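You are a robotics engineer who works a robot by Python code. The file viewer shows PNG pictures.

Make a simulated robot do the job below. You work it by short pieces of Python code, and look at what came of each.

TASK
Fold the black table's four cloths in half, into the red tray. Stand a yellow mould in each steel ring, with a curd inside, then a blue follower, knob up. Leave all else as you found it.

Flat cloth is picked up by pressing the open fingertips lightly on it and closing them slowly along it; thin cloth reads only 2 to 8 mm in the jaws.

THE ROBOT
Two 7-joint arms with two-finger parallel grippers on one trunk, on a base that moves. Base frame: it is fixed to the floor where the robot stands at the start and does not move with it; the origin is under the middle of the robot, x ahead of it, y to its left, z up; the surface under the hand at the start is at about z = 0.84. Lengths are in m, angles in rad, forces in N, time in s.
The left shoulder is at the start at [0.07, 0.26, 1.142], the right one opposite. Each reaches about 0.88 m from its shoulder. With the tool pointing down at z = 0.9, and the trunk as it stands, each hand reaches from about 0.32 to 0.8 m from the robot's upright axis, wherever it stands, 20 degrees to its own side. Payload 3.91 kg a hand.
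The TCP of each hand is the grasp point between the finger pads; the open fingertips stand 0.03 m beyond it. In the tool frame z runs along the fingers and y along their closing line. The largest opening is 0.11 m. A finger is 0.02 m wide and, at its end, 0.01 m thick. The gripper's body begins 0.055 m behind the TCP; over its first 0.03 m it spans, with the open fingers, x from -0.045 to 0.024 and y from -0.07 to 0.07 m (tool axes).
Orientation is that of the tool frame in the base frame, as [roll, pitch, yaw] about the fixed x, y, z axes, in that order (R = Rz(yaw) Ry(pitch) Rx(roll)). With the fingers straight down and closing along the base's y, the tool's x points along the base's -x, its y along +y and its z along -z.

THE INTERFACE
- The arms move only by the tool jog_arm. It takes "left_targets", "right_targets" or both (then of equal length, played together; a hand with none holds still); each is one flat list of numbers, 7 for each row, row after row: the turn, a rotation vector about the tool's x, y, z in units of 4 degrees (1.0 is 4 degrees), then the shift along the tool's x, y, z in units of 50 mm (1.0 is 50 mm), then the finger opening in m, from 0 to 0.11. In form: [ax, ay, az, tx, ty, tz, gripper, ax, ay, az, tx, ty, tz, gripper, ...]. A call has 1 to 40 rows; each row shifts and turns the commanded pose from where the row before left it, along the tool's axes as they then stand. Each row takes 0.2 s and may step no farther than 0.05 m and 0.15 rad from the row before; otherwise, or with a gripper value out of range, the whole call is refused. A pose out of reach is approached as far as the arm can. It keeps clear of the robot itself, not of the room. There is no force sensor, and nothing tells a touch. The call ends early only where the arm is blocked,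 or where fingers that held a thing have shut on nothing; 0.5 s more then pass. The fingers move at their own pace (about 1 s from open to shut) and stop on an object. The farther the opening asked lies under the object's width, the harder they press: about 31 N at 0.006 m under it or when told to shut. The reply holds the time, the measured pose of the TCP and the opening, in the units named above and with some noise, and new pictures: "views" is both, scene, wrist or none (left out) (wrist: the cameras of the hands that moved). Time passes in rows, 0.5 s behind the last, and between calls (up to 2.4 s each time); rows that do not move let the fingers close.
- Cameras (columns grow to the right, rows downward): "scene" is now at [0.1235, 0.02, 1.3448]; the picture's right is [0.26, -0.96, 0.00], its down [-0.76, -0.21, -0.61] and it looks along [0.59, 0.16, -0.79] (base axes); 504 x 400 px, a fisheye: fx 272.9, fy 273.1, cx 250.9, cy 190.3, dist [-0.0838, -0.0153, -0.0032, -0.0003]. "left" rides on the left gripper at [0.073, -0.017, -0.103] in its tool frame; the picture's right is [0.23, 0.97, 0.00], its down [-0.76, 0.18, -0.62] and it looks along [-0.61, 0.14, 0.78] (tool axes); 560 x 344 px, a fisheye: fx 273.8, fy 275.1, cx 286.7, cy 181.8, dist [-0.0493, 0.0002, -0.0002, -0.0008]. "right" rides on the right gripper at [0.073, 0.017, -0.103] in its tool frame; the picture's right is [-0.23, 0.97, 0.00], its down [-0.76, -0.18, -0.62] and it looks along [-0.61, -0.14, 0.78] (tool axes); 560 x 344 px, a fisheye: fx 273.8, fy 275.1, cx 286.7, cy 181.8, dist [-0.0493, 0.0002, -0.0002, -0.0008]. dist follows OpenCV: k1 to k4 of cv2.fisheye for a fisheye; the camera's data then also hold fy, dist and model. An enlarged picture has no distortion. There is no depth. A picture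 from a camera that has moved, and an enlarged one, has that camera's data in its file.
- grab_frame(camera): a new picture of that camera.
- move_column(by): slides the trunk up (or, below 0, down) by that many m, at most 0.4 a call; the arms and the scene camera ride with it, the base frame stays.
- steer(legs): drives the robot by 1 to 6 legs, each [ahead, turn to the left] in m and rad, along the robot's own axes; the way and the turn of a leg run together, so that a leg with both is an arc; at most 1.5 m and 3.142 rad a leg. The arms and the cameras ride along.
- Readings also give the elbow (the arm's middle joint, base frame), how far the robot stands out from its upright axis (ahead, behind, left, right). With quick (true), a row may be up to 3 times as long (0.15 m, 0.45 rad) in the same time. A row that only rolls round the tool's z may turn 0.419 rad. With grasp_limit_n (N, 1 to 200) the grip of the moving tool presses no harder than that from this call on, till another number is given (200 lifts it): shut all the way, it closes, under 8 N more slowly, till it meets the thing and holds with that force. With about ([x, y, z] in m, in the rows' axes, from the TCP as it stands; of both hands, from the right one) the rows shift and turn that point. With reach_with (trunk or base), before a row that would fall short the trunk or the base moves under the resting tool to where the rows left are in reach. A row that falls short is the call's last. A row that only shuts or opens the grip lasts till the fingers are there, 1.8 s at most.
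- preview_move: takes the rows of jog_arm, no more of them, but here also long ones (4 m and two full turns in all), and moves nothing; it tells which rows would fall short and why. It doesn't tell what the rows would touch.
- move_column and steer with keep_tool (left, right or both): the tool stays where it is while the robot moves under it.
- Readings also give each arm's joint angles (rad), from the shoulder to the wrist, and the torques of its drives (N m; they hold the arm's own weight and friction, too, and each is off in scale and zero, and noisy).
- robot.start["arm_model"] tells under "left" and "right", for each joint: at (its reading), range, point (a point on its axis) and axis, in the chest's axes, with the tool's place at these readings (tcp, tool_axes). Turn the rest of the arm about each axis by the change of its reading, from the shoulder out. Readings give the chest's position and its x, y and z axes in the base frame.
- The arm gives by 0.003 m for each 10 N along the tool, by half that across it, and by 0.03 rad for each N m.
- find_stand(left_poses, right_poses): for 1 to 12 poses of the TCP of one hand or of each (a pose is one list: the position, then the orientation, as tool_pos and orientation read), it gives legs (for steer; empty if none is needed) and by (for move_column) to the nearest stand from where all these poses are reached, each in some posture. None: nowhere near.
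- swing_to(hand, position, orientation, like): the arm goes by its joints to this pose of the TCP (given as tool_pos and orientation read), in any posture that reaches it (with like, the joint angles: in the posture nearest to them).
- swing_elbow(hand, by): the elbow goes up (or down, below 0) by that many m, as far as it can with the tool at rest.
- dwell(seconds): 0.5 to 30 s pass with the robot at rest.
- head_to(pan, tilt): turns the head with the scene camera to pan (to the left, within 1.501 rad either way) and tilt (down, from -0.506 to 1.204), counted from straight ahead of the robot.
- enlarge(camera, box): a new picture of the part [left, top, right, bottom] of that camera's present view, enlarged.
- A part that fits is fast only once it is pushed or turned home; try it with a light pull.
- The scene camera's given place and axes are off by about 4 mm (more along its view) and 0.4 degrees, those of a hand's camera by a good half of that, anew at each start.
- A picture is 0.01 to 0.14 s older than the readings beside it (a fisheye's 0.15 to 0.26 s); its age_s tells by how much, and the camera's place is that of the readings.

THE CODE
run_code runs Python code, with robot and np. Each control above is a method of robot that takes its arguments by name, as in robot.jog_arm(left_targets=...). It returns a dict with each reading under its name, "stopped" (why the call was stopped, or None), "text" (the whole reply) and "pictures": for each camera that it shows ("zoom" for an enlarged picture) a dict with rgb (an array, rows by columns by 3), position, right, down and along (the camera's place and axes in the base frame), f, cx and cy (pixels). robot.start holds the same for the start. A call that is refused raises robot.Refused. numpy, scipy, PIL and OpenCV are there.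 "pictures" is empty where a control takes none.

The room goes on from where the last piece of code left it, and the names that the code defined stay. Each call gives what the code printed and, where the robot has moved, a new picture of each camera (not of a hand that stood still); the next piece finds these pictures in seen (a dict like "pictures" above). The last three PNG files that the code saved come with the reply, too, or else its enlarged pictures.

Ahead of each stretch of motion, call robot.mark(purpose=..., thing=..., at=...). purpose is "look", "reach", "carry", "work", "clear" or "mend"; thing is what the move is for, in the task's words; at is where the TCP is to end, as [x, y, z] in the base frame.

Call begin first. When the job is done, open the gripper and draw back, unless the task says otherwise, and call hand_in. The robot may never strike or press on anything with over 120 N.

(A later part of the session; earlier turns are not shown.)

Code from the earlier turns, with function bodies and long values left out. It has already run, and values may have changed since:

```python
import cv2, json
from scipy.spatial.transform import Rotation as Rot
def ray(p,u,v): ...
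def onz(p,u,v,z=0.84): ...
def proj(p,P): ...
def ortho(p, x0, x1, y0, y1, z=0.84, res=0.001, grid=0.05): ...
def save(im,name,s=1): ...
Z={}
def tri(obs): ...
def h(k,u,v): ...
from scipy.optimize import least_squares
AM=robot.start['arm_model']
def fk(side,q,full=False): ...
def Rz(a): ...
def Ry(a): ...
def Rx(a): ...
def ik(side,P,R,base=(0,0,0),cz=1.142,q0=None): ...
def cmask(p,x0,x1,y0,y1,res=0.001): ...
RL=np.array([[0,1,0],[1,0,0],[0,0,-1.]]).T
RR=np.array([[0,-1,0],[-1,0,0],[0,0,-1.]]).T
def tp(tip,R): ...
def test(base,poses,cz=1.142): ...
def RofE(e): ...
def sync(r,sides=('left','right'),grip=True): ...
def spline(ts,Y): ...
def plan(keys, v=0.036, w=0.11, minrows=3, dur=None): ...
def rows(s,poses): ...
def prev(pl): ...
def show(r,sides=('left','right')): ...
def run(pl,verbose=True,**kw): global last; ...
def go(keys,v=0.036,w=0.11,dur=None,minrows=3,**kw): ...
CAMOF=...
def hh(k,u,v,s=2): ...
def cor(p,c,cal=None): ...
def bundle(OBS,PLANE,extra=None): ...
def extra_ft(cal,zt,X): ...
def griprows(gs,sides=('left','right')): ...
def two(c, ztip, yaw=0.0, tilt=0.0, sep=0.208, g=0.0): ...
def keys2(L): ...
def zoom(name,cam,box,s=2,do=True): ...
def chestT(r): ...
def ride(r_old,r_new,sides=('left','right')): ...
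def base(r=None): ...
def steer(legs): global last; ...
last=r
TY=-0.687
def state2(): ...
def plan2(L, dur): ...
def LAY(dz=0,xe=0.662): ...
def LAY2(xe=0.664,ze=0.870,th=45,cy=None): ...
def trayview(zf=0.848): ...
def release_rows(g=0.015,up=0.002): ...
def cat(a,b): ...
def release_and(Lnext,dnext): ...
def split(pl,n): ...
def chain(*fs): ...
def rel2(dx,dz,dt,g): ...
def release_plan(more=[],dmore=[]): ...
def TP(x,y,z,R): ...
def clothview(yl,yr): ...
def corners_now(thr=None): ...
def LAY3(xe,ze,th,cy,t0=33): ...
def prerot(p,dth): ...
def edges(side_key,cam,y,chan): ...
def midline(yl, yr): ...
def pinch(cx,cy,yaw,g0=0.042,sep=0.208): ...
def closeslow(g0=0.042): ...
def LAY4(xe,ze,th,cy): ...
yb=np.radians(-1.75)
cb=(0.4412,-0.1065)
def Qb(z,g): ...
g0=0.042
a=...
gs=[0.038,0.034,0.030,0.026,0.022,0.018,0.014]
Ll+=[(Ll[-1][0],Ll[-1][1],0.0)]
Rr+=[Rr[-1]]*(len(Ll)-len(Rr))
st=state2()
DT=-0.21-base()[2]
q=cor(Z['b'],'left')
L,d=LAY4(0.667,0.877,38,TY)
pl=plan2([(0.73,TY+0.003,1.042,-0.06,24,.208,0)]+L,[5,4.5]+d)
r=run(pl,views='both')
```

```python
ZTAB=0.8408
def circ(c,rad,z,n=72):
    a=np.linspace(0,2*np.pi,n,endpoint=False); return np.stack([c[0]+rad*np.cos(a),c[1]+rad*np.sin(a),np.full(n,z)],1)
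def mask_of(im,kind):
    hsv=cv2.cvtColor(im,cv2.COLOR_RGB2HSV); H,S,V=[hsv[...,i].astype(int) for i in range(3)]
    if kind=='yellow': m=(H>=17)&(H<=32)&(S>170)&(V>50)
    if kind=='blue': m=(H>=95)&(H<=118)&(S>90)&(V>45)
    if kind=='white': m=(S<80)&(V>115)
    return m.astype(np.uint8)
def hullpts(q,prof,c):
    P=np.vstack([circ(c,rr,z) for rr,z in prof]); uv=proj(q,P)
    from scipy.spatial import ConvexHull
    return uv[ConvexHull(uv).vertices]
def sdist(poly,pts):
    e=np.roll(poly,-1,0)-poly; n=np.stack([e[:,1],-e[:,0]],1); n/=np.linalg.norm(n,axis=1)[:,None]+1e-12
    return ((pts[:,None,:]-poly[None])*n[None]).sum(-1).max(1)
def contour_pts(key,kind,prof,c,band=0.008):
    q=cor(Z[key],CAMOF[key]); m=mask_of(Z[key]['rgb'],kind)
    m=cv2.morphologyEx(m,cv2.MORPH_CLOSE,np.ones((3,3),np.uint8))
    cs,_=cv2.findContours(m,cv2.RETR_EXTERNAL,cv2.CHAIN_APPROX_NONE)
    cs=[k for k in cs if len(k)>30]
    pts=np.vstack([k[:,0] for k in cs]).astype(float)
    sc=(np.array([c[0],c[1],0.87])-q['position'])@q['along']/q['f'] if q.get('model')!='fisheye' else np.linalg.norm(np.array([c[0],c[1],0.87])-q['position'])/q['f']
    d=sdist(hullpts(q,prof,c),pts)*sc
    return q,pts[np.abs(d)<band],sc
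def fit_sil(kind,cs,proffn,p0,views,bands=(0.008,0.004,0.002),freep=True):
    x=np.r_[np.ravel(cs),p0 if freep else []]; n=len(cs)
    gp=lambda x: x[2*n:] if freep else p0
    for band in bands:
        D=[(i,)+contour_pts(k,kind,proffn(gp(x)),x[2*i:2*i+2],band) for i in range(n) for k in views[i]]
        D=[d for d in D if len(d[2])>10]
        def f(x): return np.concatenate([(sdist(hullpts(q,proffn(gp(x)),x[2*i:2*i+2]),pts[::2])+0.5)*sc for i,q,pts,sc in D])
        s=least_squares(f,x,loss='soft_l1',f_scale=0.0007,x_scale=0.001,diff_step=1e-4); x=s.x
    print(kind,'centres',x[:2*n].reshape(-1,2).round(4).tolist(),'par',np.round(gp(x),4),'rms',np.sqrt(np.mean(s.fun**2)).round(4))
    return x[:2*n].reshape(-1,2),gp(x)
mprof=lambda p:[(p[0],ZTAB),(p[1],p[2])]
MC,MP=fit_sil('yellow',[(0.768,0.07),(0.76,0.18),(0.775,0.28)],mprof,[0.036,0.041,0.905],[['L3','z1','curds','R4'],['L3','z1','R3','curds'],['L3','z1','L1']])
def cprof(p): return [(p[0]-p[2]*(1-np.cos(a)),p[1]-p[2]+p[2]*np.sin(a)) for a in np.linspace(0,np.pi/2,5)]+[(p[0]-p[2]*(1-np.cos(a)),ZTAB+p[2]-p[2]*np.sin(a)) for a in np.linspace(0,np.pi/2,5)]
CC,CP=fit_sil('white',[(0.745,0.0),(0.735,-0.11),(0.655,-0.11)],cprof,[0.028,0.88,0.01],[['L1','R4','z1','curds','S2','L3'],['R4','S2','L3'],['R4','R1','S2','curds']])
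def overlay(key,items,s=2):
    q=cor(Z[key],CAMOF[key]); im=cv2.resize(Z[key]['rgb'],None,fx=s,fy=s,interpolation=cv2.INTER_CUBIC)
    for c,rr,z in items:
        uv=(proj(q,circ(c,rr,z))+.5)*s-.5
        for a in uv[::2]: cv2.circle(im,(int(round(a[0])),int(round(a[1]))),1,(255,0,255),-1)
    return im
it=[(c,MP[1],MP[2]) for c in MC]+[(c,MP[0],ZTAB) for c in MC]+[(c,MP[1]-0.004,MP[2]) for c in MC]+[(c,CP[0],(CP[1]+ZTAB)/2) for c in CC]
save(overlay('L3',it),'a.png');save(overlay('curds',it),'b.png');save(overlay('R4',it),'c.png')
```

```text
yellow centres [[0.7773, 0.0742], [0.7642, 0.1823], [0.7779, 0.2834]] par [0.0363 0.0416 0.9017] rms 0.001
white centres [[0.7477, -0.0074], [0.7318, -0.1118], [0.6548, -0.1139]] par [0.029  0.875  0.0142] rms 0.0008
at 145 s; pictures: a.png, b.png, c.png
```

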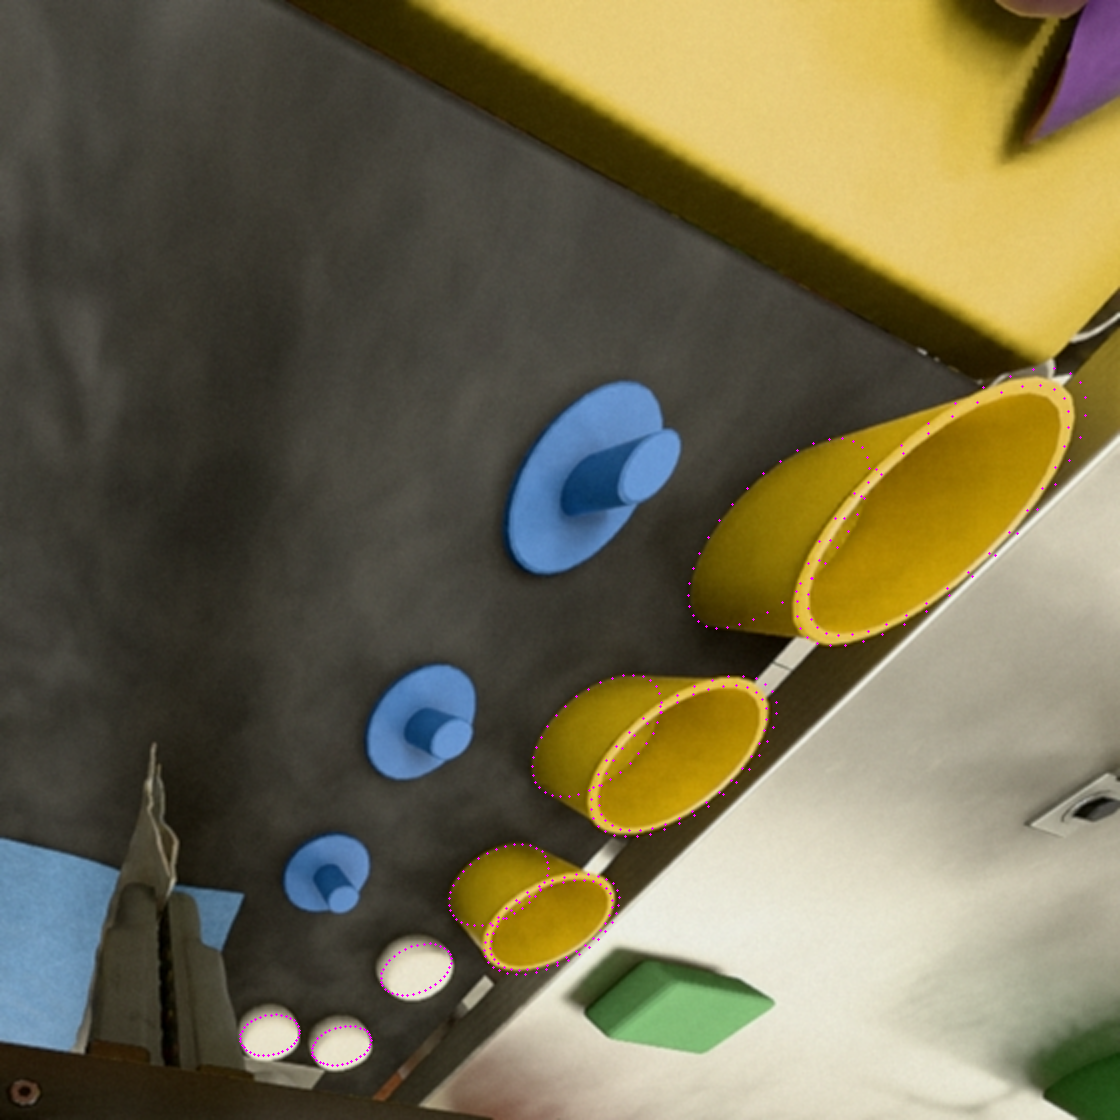

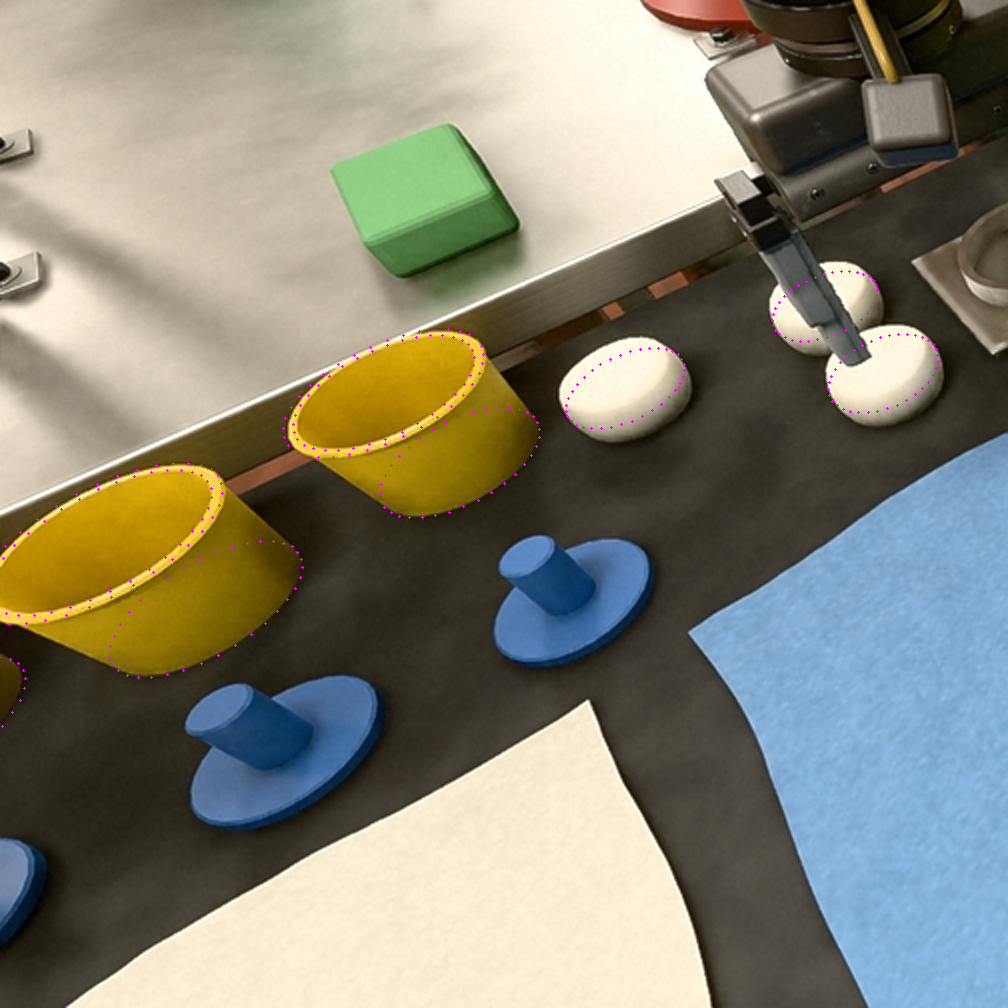

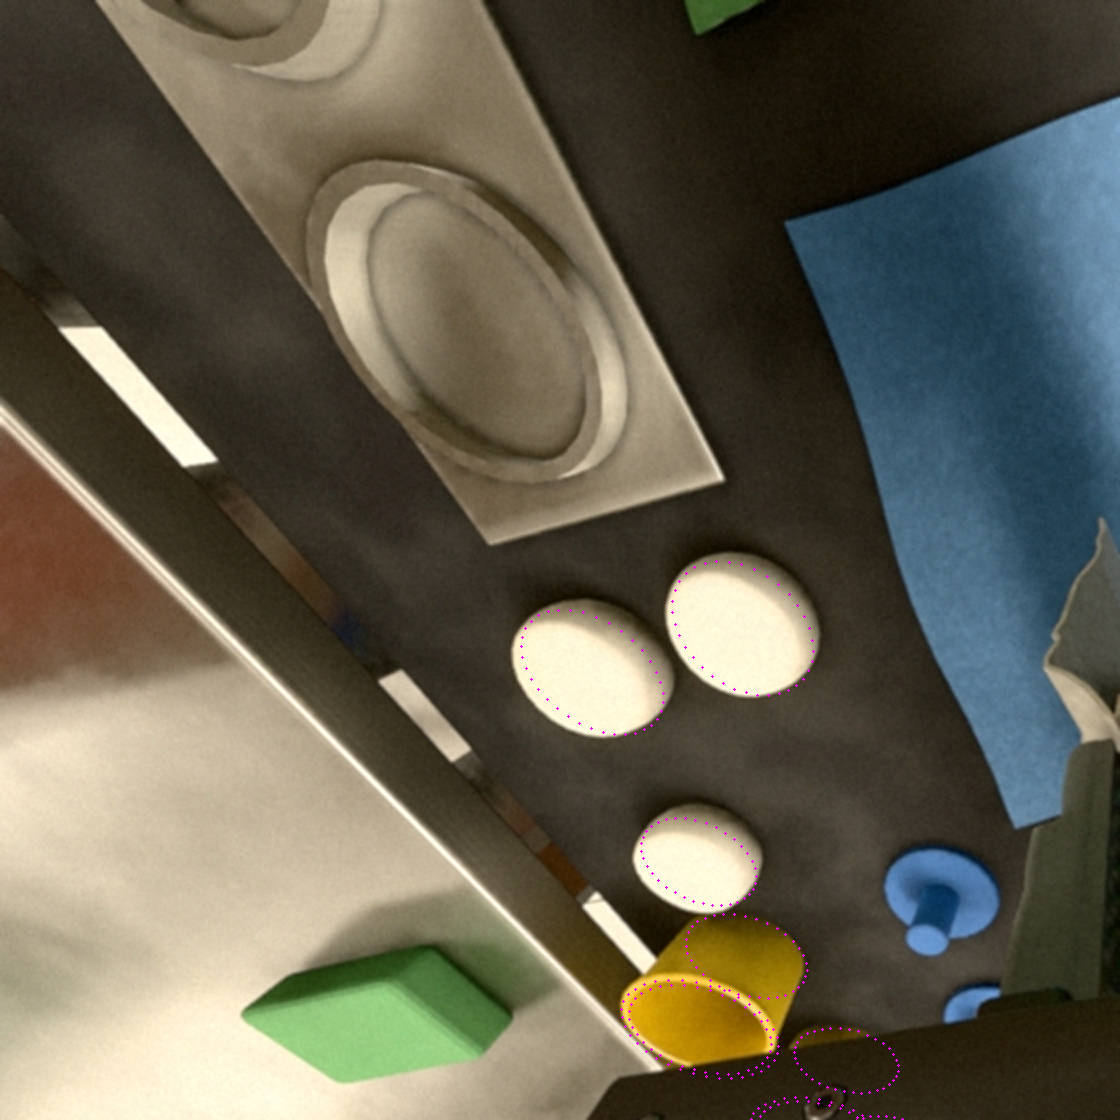

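```python
# rings overlay
RC=np.array([(0.692,-0.2225),(0.691,-0.335),(0.690,-0.4475)])
save(np.vstack([ortho(cor(Z[k],CAMOF[k]),0.62,0.76,-0.52,-0.15,z=0.859,res=0.00033,grid=0.01) for k in('L5','R4','rings')]),'a.png')
for k,pts in (('R4',[(724,481),(491,545)]),('L5',[(711,653)]),('rings',[(237,805),(94,645),(978,379),(816,277)])):
    print(k,[onz(cor(Z[k],CAMOF[k]),(u-.5)/2,(v-.5)/2,0.8448)[:2].round(4).tolist() for u,v in pts])
tg={'M3':(0.778,0.283),'M1':(0.777,0.074),'R1':RC[0],'R3':RC[2],'C3':(0.655,-0.114)}
for b in [(0.04,-0.155,-0.79),(0.06,-0.17,-0.7),(0.06,-0.13,-0.9),(0.08,-0.2,-0.55)]:
    print(b)
    for n,p in tg.items():
        o=[]
        for z in(0.91,0.99):
            q,e=ik('left',[p[0],p[1],z],RL,b,1.1413,np.array([2.0,0.8,-2.2,1.2,-1.1,0.4,1.0])); o.append((round(float(e),4),q.round(2).tolist()))
        print('  ',n,o)
```

```text
R4 [[0.6368, -0.1673], [0.7464, -0.1683]]
L5 [[0.742, -0.5077]]
rings [[0.636, -0.1673], [0.746, -0.1678], [0.6333, -0.5056], [0.7434, -0.5059]]
(0.04, -0.155, -0.79)
   M3 [(0.0005, [0.42, 1.75, -0.7, 0.94, -1.44, 0.3, 0.09]), (0.0002, [-0.02, 2.07, -0.8, 1.13, -1.0, 0.78, 0.38])]
   M1 [(0.0247, [2.39, 1.39, -2.54, 1.39, -1.44, 0.17, 0.73]), (0.0739, [2.45, 1.31, -2.54, 1.29, -1.44, 0.25, 0.7])]
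   R1 [(0.0, [2.02, 0.88, -2.19, 1.77, -1.26, 0.22, 1.62]), (0.0, [2.19, 0.86, -2.17, 1.75, -1.39, 0.36, 1.59])]
   R3 [(0.0, [1.81, 0.26, -2.13, 0.96, -1.29, 0.47, 1.5]), (0.0, [1.94, 0.21, -2.18, 0.9, -1.39, 0.6, 1.42])]
   C3 [(0.0, [2.18, 1.19, -2.26, 2.08, -1.37, 0.13, 1.62]), (0.0, [2.48, 1.12, -2.38, 2.08, -1.44, 0.33, 1.62])]
(0.06, -0.17, -0.7)
   M3 [(0.0379, [2.13, 1.37, -2.54, 0.61, -1.44, 0.43, -0.09]), (0.0863, [2.15, 1.28, -2.54, 0.41, -1.44, 0.46, -0.2])]
   M1 [(0.001, [2.41, 1.34, -2.54, 1.53, -1.44, 0.18, 0.81]), (0.049, [2.48, 1.26, -2.54, 1.45, -1.44, 0.26, 0.79])]
   R1 [(0.0, [1.99, 0.78, -2.16, 1.79, -1.23, 0.23, 1.66]), (0.0, [2.15, 0.77, -2.14, 1.77, -1.35, 0.37, 1.63])]
   R3 [(0.0, [1.8, 0.16, -2.1, 0.97, -1.28, 0.47, 1.52]), (0.0, [1.94, 0.12, -2.14, 0.92, -1.38, 0.61, 1.45])]
   C3 [(0.0, [2.14, 1.07, -2.25, 2.11, -1.3, 0.14, 1.66]), (0.0, [2.34, 1.05, -2.21, 2.1, -1.44, 0.33, 1.65])]
(0.06, -0.13, -0.9)
   M3 [(0.0001, [1.06, 1.92, -1.3, 1.17, -1.44, 0.24, 0.19]), (0.0001, [0.65, 2.02, -1.0, 1.17, -1.44, 0.45, 0.19])]
   M1 [(0.0751, [2.34, 1.46, -2.54, 1.33, -1.44, 0.17, 0.73]), (0.1266, [2.4, 1.38, -2.54, 1.21, -1.44, 0.25, 0.68])]
   R1 [(0.0, [2.08, 1.0, -2.22, 1.91, -1.29, 0.18, 1.74]), (0.0, [2.26, 0.98, -2.19, 1.89, -1.43, 0.33, 1.72])]
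   R3 [(0.0, [1.83, 0.41, -2.09, 1.15, -1.29, 0.39, 1.64]), (0.0, [1.97, 0.37, -2.11, 1.1, -1.4, 0.5, 1.57])]
   C3 [(0.0001, [2.29, 1.31, -2.32, 2.22, -1.44, 0.11, 1.75]), (0.0083, [2.66, 1.19, -2.54, 2.22, -1.44, 0.33, 1.77])]
(0.08, -0.2, -0.55)
   M3 [(0.0074, [2.28, 1.34, -2.54, 0.94, -1.44, 0.28, 0.09]), (0.0574, [2.32, 1.26, -2.54, 0.8, -1.44, 0.33, 0.02])]
   M1 [(0.0, [2.17, 1.19, -2.35, 1.52, -1.37, 0.22, 0.82]), (0.0016, [2.44, 1.1, -2.54, 1.5, -1.44, 0.36, 0.8])]
   R1 [(0.0, [1.96, 0.63, -2.11, 1.77, -1.21, 0.24, 1.65]), (0.0, [2.11, 0.62, -2.09, 1.75, -1.31, 0.39, 1.62])]
   R3 [(0.0, [1.8, -0.0, -2.1, 0.93, -1.27, 0.5, 1.5]), (0.0, [1.94, -0.04, -2.14, 0.89, -1.36, 0.65, 1.44])]
   C3 [(0.0, [2.08, 0.91, -2.21, 2.09, -1.23, 0.16, 1.65]), (0.0, [2.26, 0.9, -2.17, 2.08, -1.35, 0.34, 1.64])]
at 145 s; pictures: a.png
```

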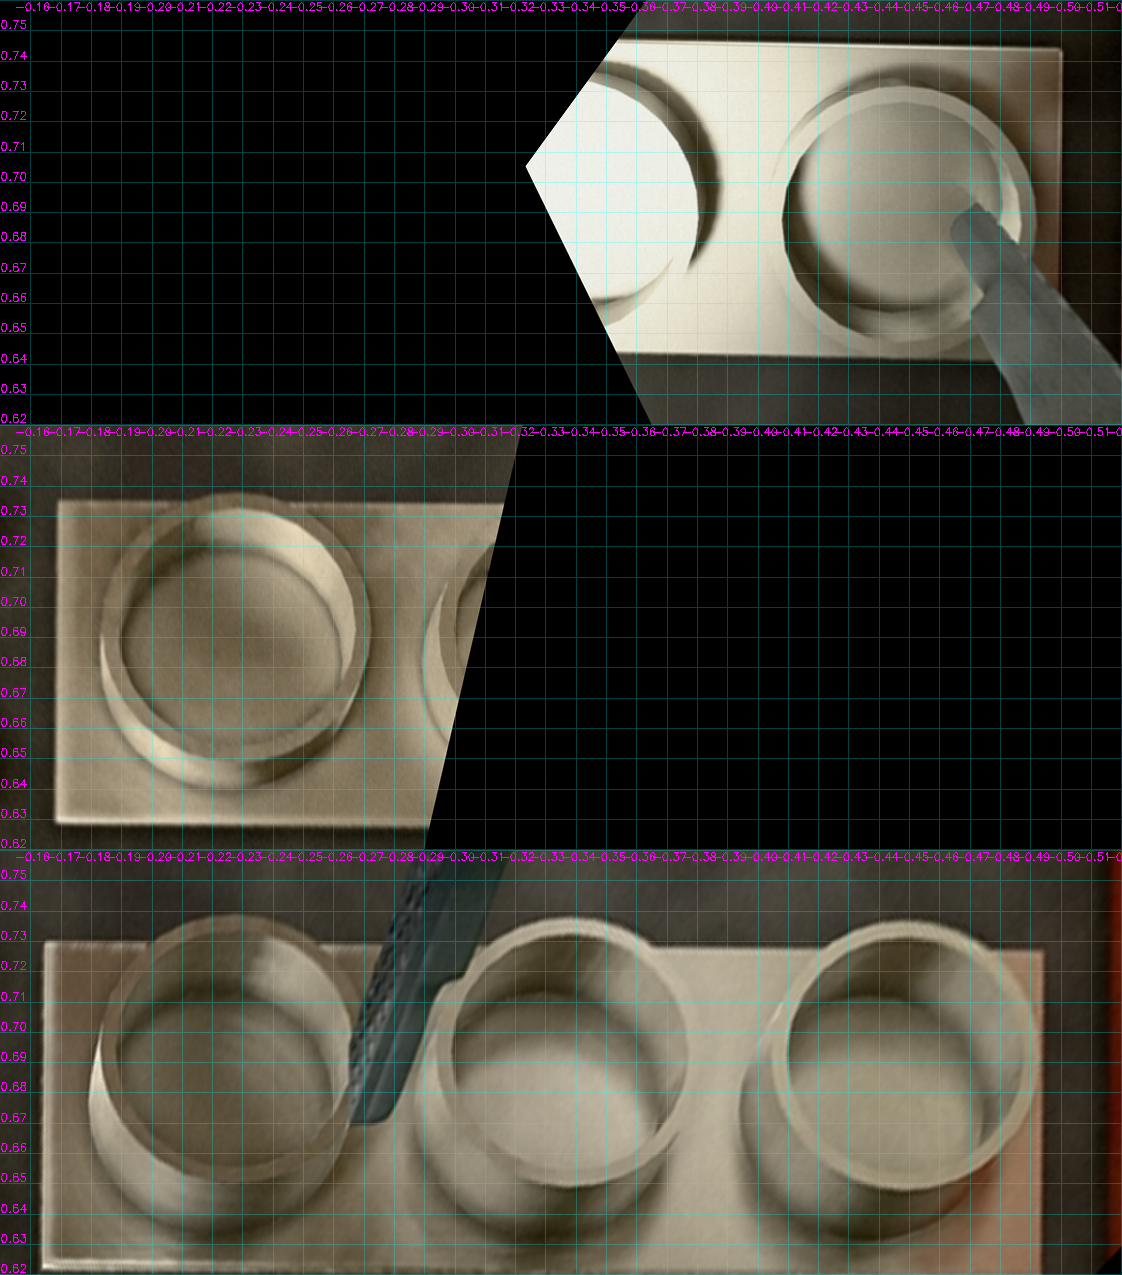

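```python
RC=np.array([(0.6912,-0.2265),(0.690,-0.3375),(0.6887,-0.4485)])
rg=np.array(AM['left']['range'])
def fkfast_setup(side):
    m=AM[side]; return np.array(m['point']),np.array(m['axis'])/np.linalg.norm(m['axis'],axis=1)[:,None],np.array(m['at']),np.array(m['tcp']),np.array(m['tool_axes']).T
FS=fkfast_setup('left')
def rod(a,t):
    K=np.array([[0,-a[2],a[1]],[a[2],0,-a[0]],[-a[1],a[0],0]]); return np.eye(3)+np.sin(t)*K+(1-np.cos(t))*K@K
def fkj(q):
    pt,ax,at,tcp,TA=FS; R=np.eye(3);t=np.zeros(3);A=[];Pp=[]
    for i in range(7):
        A.append(R@ax[i]);Pp.append(R@pt[i]+t); Ri=rod(ax[i],q[i]-at[i]); t=R@(pt[i]-Ri@pt[i])+t; R=R@Ri
    P=R@tcp+t; A=np.array(A);Pp=np.array(Pp)
    return P,R@TA,np.vstack([np.cross(A,P-Pp).T,A.T]),Pp
def ikm(P,R,b,cz,q):
    Rb=Rz(b[2]); Pc=Rb.T@(np.array(P)-[b[0],b[1],cz]); Rc=Rb.T@R; q=q.copy()
    for it in range(60):
        p,r,J,_=fkj(q); E=Rc@r.T; e=np.r_[Pc-p,0.5*np.array([E[2,1]-E[1,2],E[0,2]-E[2,0],E[1,0]-E[0,1]])]
        Ji=J.T@np.linalg.inv(J@J.T+1e-4*np.eye(6))
        g=np.exp(-(q-rg[:,0])/0.15)-np.exp(-(rg[:,1]-q)/0.15); g[3]=0
        dq=Ji@e+(np.eye(7)-Ji@J)@g*0.3*(it<50); dq*=min(1,0.3/np.abs(dq).max()); q=np.clip(q+dq,rg[:,0],rg[:,1])
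    p,r,_,_=fkj(q); return q,np.linalg.norm(Pc-p)+0.2*Rot.from_matrix(Rc@r.T).magnitude()
seq=[(RC[2],0.89),(RC[2],0.99),(RC[0],0.99),((0.655,-0.114),0.97),((0.777,0.074),0.99),((0.657,0.275),0.95),((0.778,0.283),0.98),((0.778,0.283),0.91)]
res=[]
for cz in(1.1413,1.20,1.26):
  for hd in(-0.3,-0.45,-0.6):
    for bx in(0.07,0.11):
      for ys in(-0.06,-0.02,0.02):
        b=(bx,ys-(0.26*np.cos(hd)+0.07*np.sin(hd)),hd); q=np.array([1.9,0.1,-2.1,1.0,-1.2,0.5,1.5]); mm=9;ee=0;el=9
        for p,z in seq:
            q,e=ikm([p[0],p[1],z],RL,b,cz,q); ee=max(ee,e); m=np.minimum(q-rg[:,0],rg[:,1]-q); el=min(el,q[3]); m[3]=9; mm=min(mm,m.min())
        res.append((cz,np.round(b,3).tolist(),round(ee,4),round(mm,3),round(el,2)))
for x in sorted([x for x in res if x[2]<0.001],key=lambda x:-min(x[3],x[4]/4))[:14]: print(x)
```

```text
(1.2, [0.11, -0.184, -0.45], np.float64(0.0), np.float64(0.144), np.float64(0.72))
(1.26, [0.11, -0.155, -0.6], np.float64(0.0), np.float64(0.137), np.float64(0.77))
(1.26, [0.11, -0.264, -0.45], np.float64(0.0), np.float64(0.119), np.float64(0.8))
(1.2, [0.11, -0.224, -0.45], np.float64(0.0), np.float64(0.115), np.float64(1.02))
(1.26, [0.11, -0.224, -0.45], np.float64(0.0), np.float64(0.115), np.float64(0.89))
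(1.26, [0.11, -0.288, -0.3], np.float64(0.0), np.float64(0.121), np.float64(0.39))
(1.26, [0.11, -0.184, -0.45], np.float64(0.0), np.float64(0.093), np.float64(0.56))
(1.1413, [0.11, -0.184, -0.45], np.float64(0.0), np.float64(0.089), np.float64(0.82))
(1.26, [0.11, -0.195, -0.6], np.float64(0.0), np.float64(0.087), np.float64(1.05))
(1.2, [0.07, -0.155, -0.6], np.float64(0.0), np.float64(0.079), np.float64(0.61))
(1.2, [0.11, -0.264, -0.45], np.float64(0.0), np.float64(0.076), np.float64(1.09))
(1.26, [0.11, -0.248, -0.3], np.float64(0.0), np.float64(0.07), np.float64(0.65))
(1.26, [0.07, -0.264, -0.45], np.float64(0.0), np.float64(0.063), np.float64(0.31))
(1.26, [0.07, -0.224, -0.45], np.float64(0.0), np.float64(0.057), np.float64(0.56))
at 145 s; pictures: none, as the robot has not moved
```

```python
robot.mark(purpose='clear',thing='blue cloth',at=[0.596,-0.366,0.99])
b=base(); Rb=Rz(b[2])
def W(x,y,z): return np.array([b[0],b[1],0])+Rb@[x,y,0]+[0,0,z]
def tail():
    st=state2()
    A=two((st[0]-0.018,st[1]),st[2]+0.024,st[3],st[4]-2,.208,0.017)
    B=two((st[0]-0.05,st[1]),st[2]+0.06,st[3],st[4]-12,.23,0.04)
    C={'left':(W(0.50,0.30,0.99),Rb@Rz(0.3)@RL,0.10),'right':(W(0.42,-0.25,0.99),Rb@RR,0.11)}
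    return plan(keys2([A,B,C]),dur=[2.5,2.5,7])
pl=chain(lambda:plan2([rel2(0,0.003,0,0)],[1]),lambda:griprows([0.014]),tail)
print(len(pl['left']),prev(pl))
r=run(pl,views='both')
zoom('a','scene',[170,100,340,220]);zoom('b','left',[0,0,330,330]);zoom('c','right',[230,0,560,330]);
```

```text
14 every row is in reach
left t 148.0 P [ 0.5979 -0.3642  0.9891] err mm [ 2.1  1.1 -0.9] rot err [-0.003 -0.009 -0.006] g 0.1002 q [2.171, 0.668, -2.126, 1.915, -1.262, 0.372, 1.47] tq [16.75, -2.54, 5.98, -6.28, -0.02, 0.01, 0.13]
right t 148.0 P [ 0.3994 -0.8843  0.9921] err mm [0.  0.9 2.1] rot err [-0.004  0.007 -0.005] g 0.1098 q [2.204, 0.644, -2.019, 2.257, -1.225, 0.36, 1.566] tq [16.24, -5.0, 5.32, -2.36, -0.27, 0.19, -0.41]
at 148 s; pictures: scene, right, left, a.png, b.png, c.png
```

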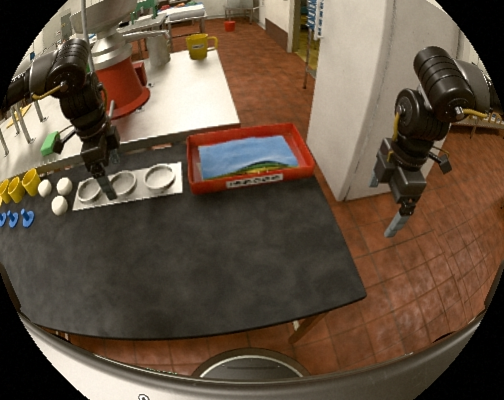

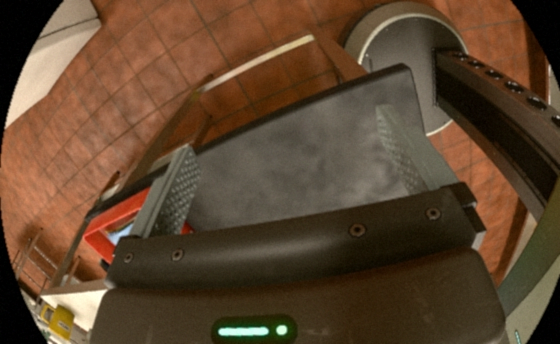

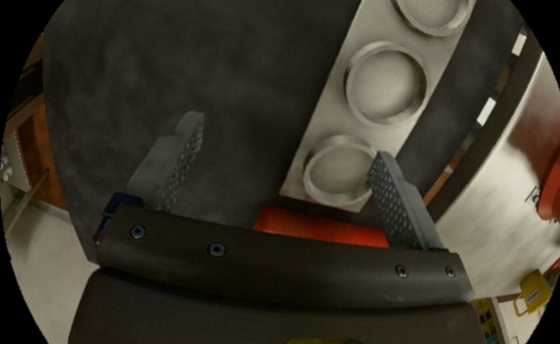

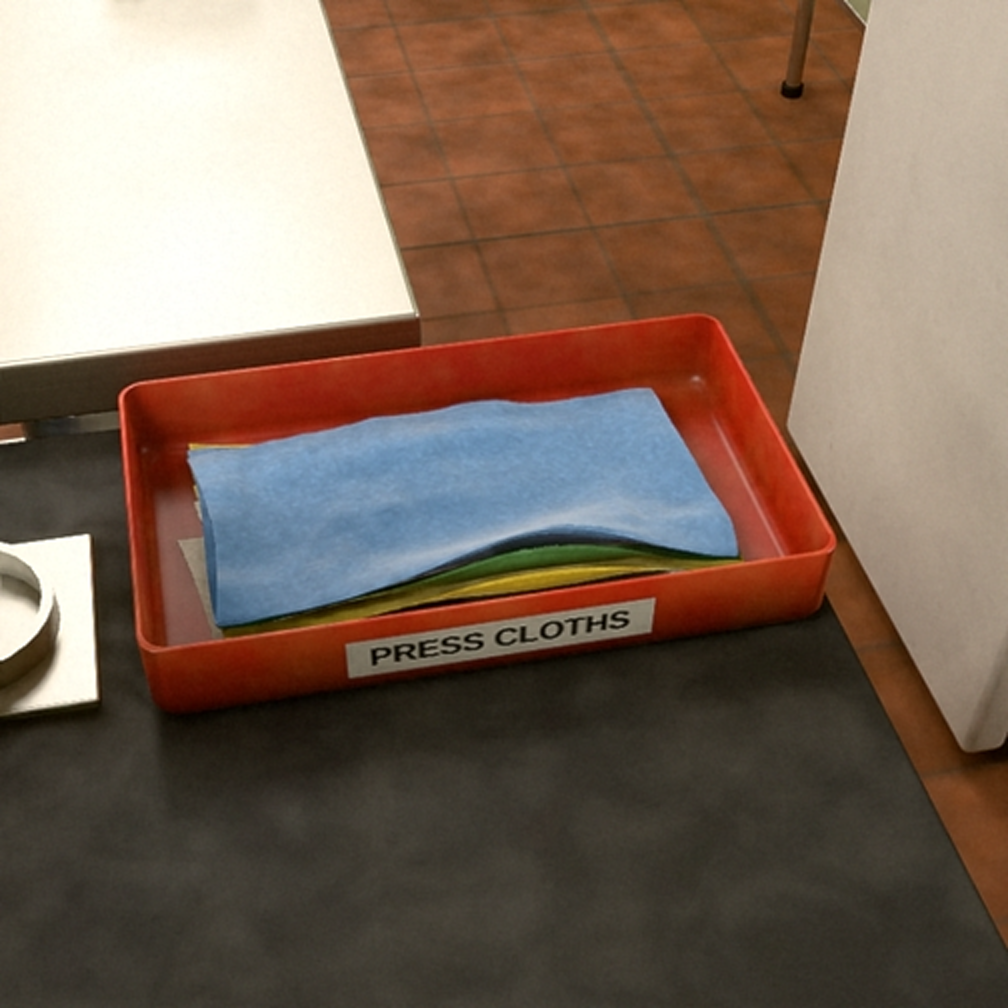

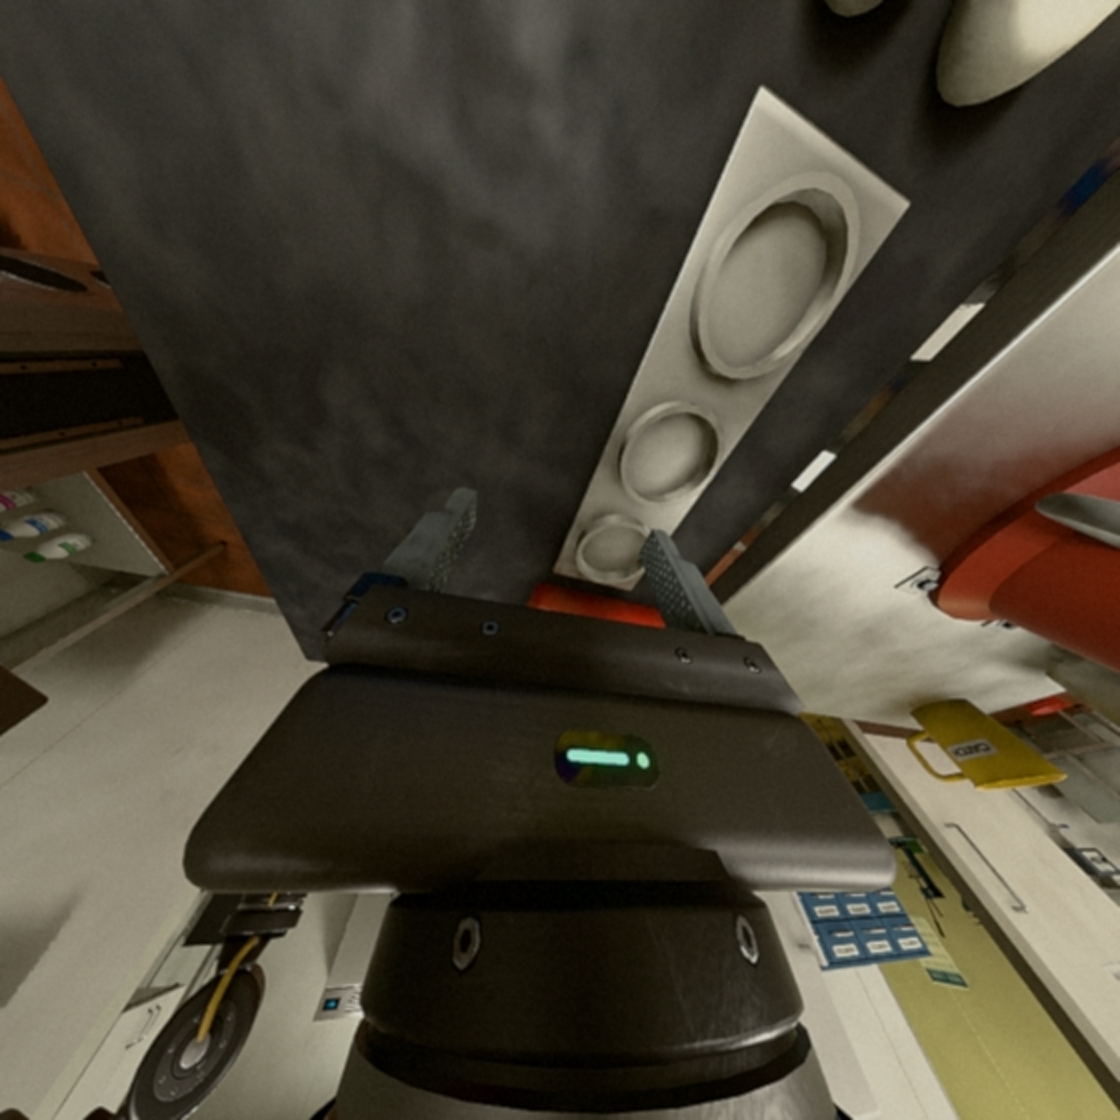

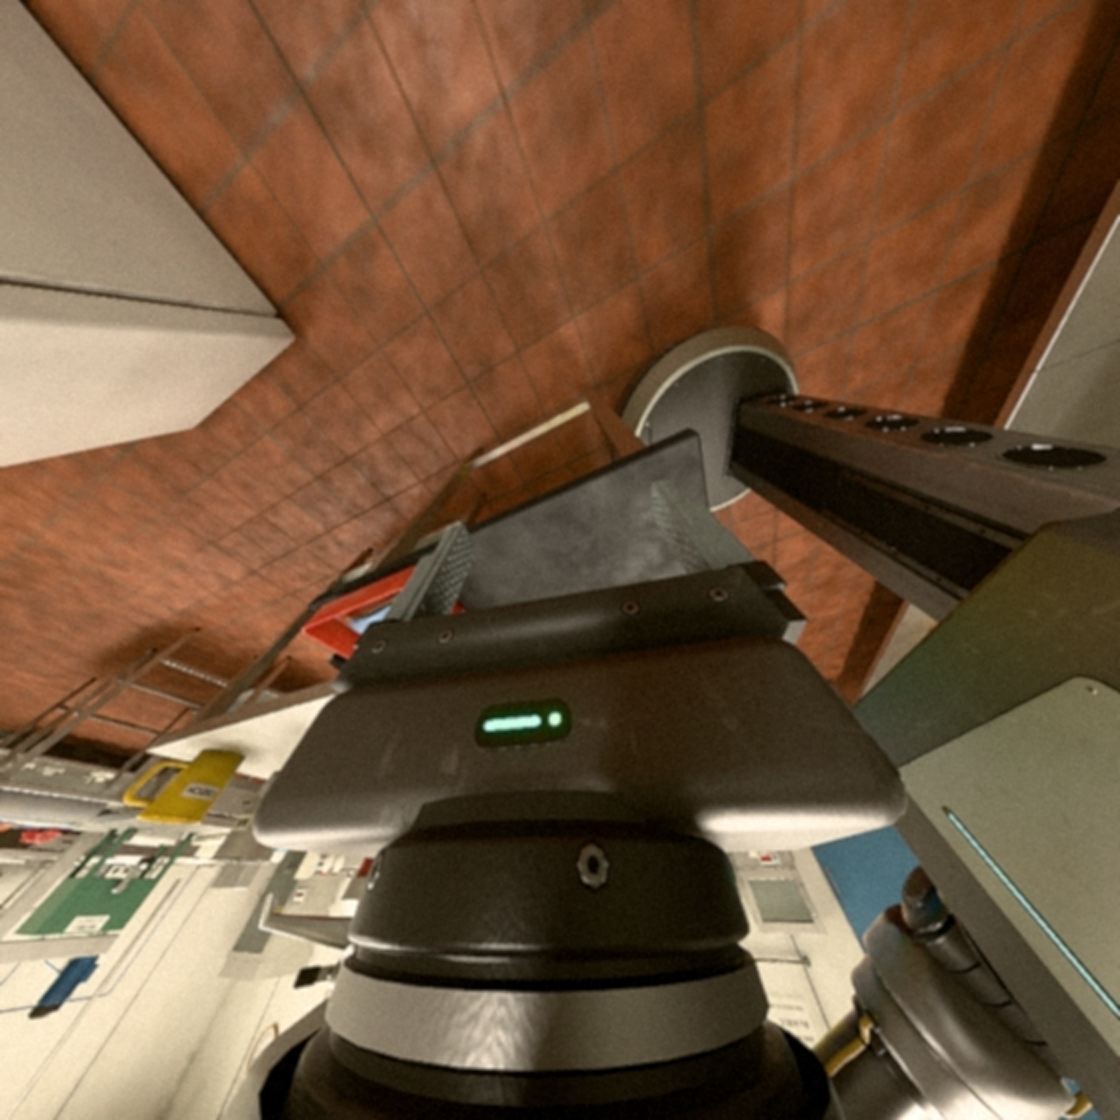

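```python
def onplane(q,u,v,n,d):
    o=np.array(q['position']); e=ray(q,u,v); return o+e*(d-n@o)/(n@e)
q=cor(Z['a'],'scene')
for u,v in[(560,525),(560,545),(560,568),(220,625),(740,555)]: print('hump',onplane(q,u/2,v/2,np.array([1.,0,0]),0.653).round(3))
q=cor(Z['c'],'right'); b=base(); n=Rz(b[2])[:,0]; o=np.array([b[0],b[1],0])
for xr in(0.0,0.05,0.10,0.15):
    print(xr,[(Rz(-b[2])@(onplane(q,u/2,v/2,n,n@o+xr)-o)).round(3).tolist() for u,v in[(905,770),(1085,680),(855,710),(1045,522),(742,402),(733,470),(1000,520)]])
zoom('L7','left',[270,0,480,220]); zoom('S7','scene',[65,150,195,220]);
```

```text
hump [ 0.653 -0.721  0.888]
hump [ 0.653 -0.722  0.875]
hump [ 0.653 -0.722  0.861]
hump [ 0.653 -0.563  0.857]
hump [ 0.653 -0.812  0.851]
0.0 [[0.0, 0.287, 0.988], [-0.0, 0.004, 0.988], [-0.0, 0.287, 0.902], [-0.0, -0.107, 0.897], [-0.0, -0.141, 0.395], [-0.0, 0.02, 0.405], [-0.0, -0.095, 0.873]]
0.05 [[0.05, 0.211, 1.002], [0.05, -0.037, 1.002], [0.05, 0.21, 0.927], [0.05, -0.134, 0.923], [0.05, -0.164, 0.483], [0.05, -0.023, 0.492], [0.05, -0.124, 0.902]]
0.1 [[0.1, 0.134, 1.016], [0.1, -0.078, 1.016], [0.1, 0.134, 0.951], [0.1, -0.161, 0.948], [0.1, -0.187, 0.571], [0.1, -0.066, 0.579], [0.1, -0.153, 0.93]]
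0.15 [[0.15, 0.058, 1.03], [0.15, -0.119, 1.03], [0.15, 0.058, 0.976], [0.15, -0.189, 0.973], [0.15, -0.21, 0.659], [0.15, -0.109, 0.666], [0.15, -0.181, 0.959]]
at 148 s; pictures: L7.png, S7.png
```

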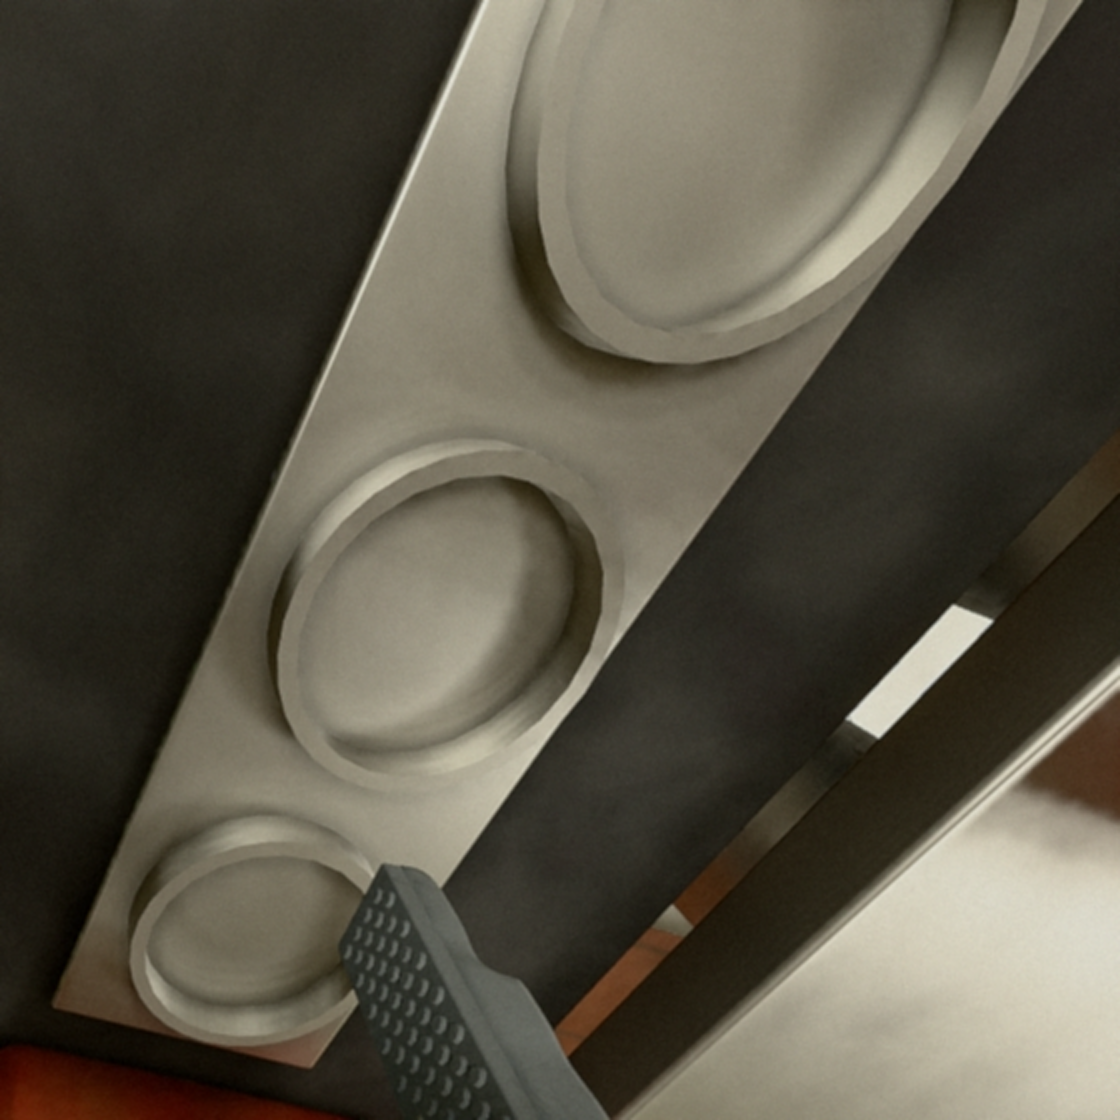

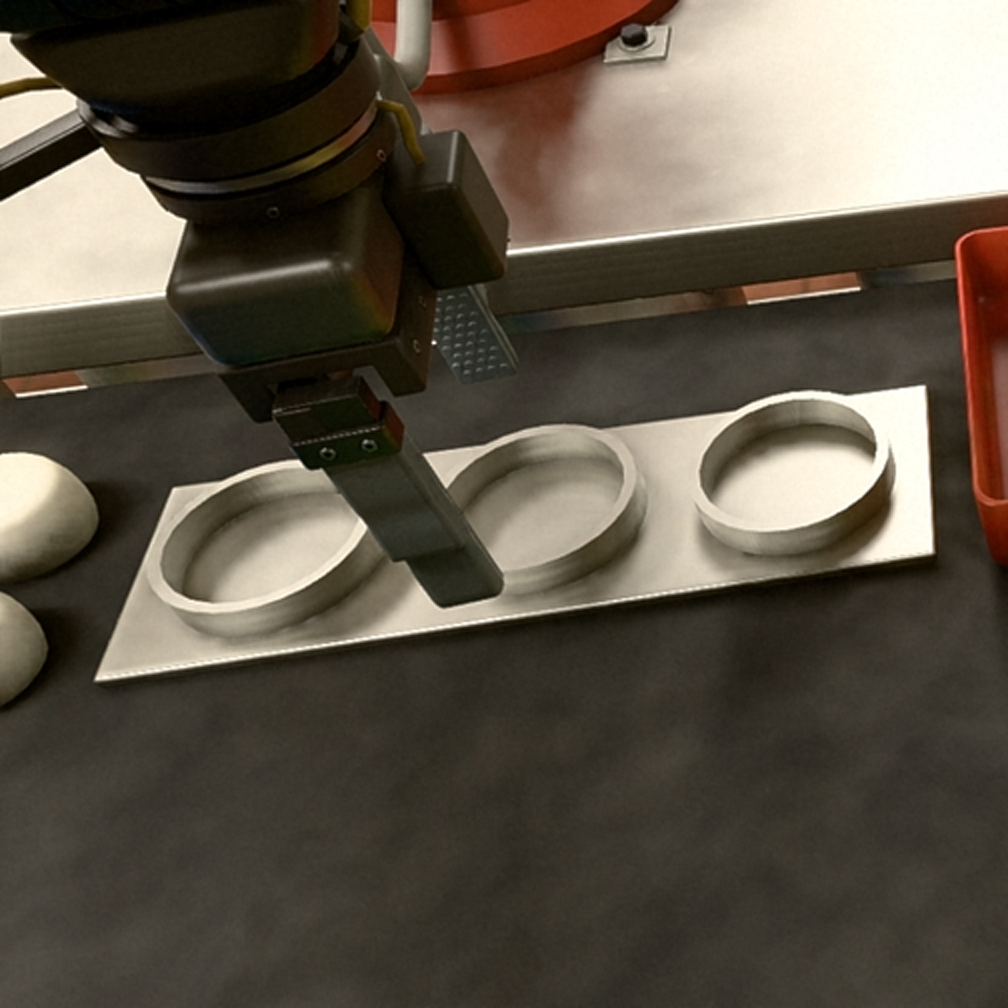

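```python
zoom('a','scene',[225,140,305,190]); zoom('c','right',[80,190,160,262]);
```

```text
at 148 s; pictures: a.png, c.png
```

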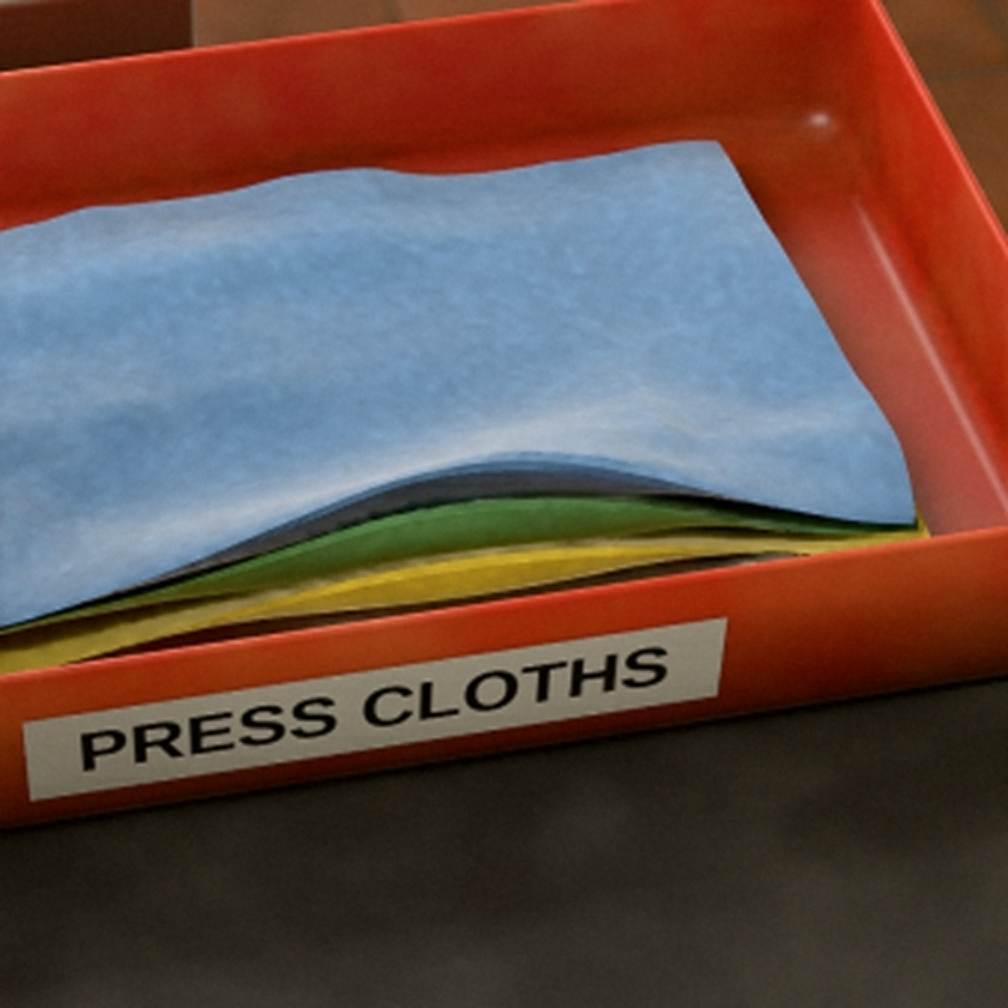

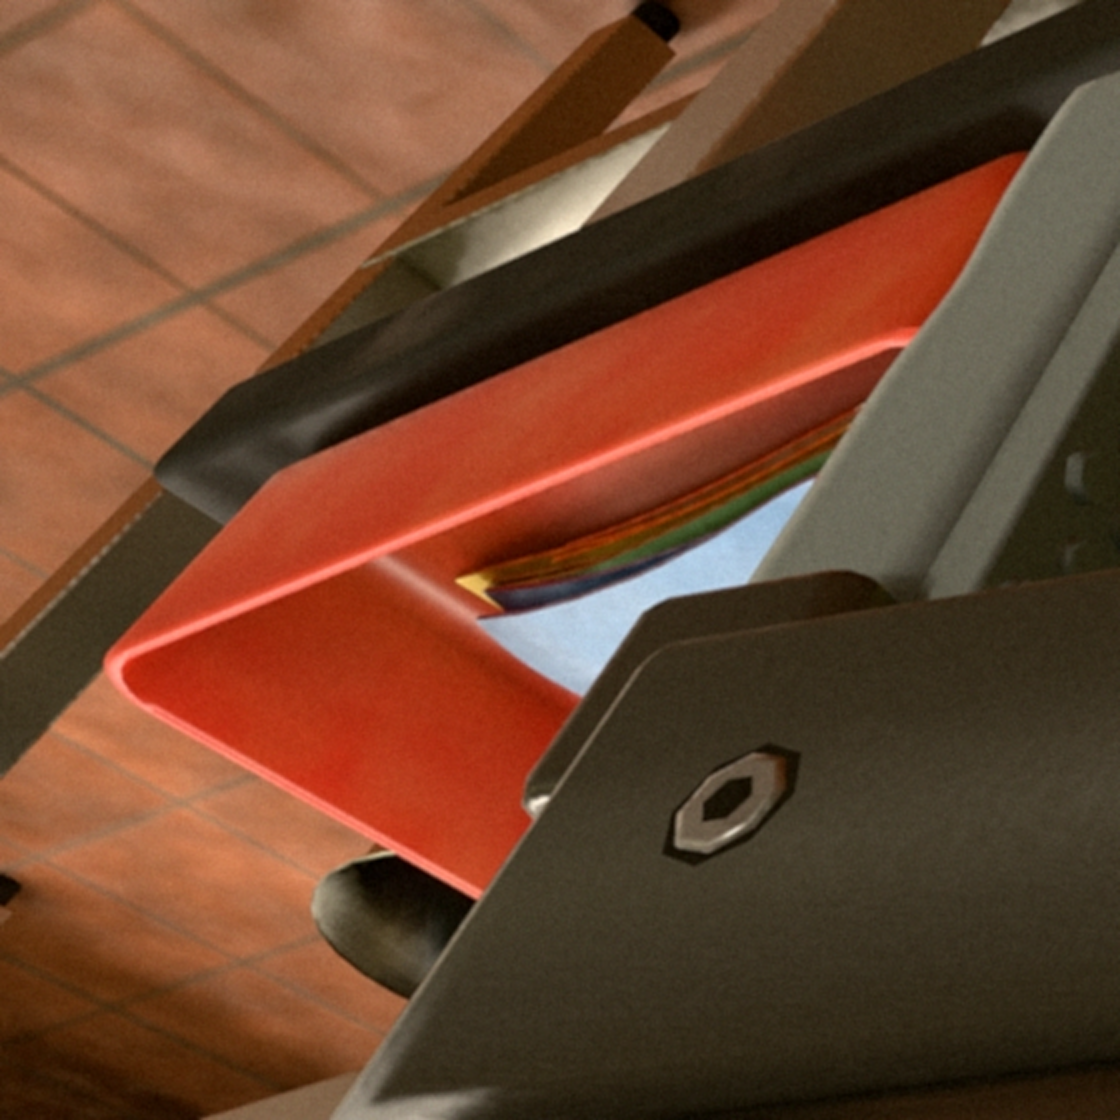

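```python
robot.mark(purpose='reach',thing='yellow mould',at=[0.777,0.074,0.91])
r=robot.move_column(by=0.06); ride(last,r); last=r
b=base(); d=np.array([0.11,-0.21])-b[:2]; hd=np.arctan2(-d[1],-d[0])
r=steer([[0,hd-b[2]],[-float(np.linalg.norm(d)),0],[0,-0.46-hd]])
print(r['text']); show(r)
```

```text
base [ 0.1179 -0.2132 -0.4857]
time_s: 158.8
left_tool_pos: [0.7028, -0.1817, 1.0496]
left_orientation: [3.133, 0.002, 1.379]
left_grip_width: 0.1002
left_joint angles: [2.171, 0.665, -2.124, 1.913, -1.262, 0.374, 1.47]
left_joint torques: [16.01, -2.67, 5.8, -6.2, 0.0, 0.09, 0.16]
left_elbow: [0.638, 0.048, 1.365]
right_tool_pos: [0.3732, -0.6296, 1.0517]
right_orientation: [3.135, -0.007, -2.061]
right_grip_width: 0.1098
right_joint angles: [2.206, 0.641, -2.025, 2.255, -1.222, 0.361, 1.564]
right_joint torques: [16.14, -4.67, 5.29, -2.15, -0.16, 0.08, -0.45]
right_elbow: [0.198, -0.78, 1.38]
trunk travel left (down, up): [-0.711, 0.229]
robot x, y, heading: [0.1167, -0.2151, -0.483]
stands out: [0.57, 0.28, 0.55, 0.54]
chest position: [0.1179, -0.2132, 1.2008]
chest axes: [[0.8844, -0.4668, -0.0002], [0.4668, 0.8844, 0.0004], [-0.0001, -0.0005, 1.0]]
head pan, tilt: [0.002, 0.85]
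left t 158.8 P [ 0.7028 -0.1817  1.0496] err mm [ 2.6 -0.3 -0.4] rot err [-0.004 -0.008 -0.006] g 0.1002 q [2.171, 0.665, -2.124, 1.913, -1.262, 0.374, 1.47] tq [16.01, -2.67, 5.8, -6.2, 0.0, 0.09, 0.16]
right t 158.8 P [ 0.3732 -0.6296  1.0517] err mm [0.5 0.9 1.7] rot err [-0.003  0.009 -0.005] g 0.1098 q [2.206, 0.641, -2.025, 2.255, -1.222, 0.361, 1.564] tq [16.14, -4.67, 5.29, -2.15, -0.16, 0.08, -0.45]
at 159 s; pictures: scene, right, left
```

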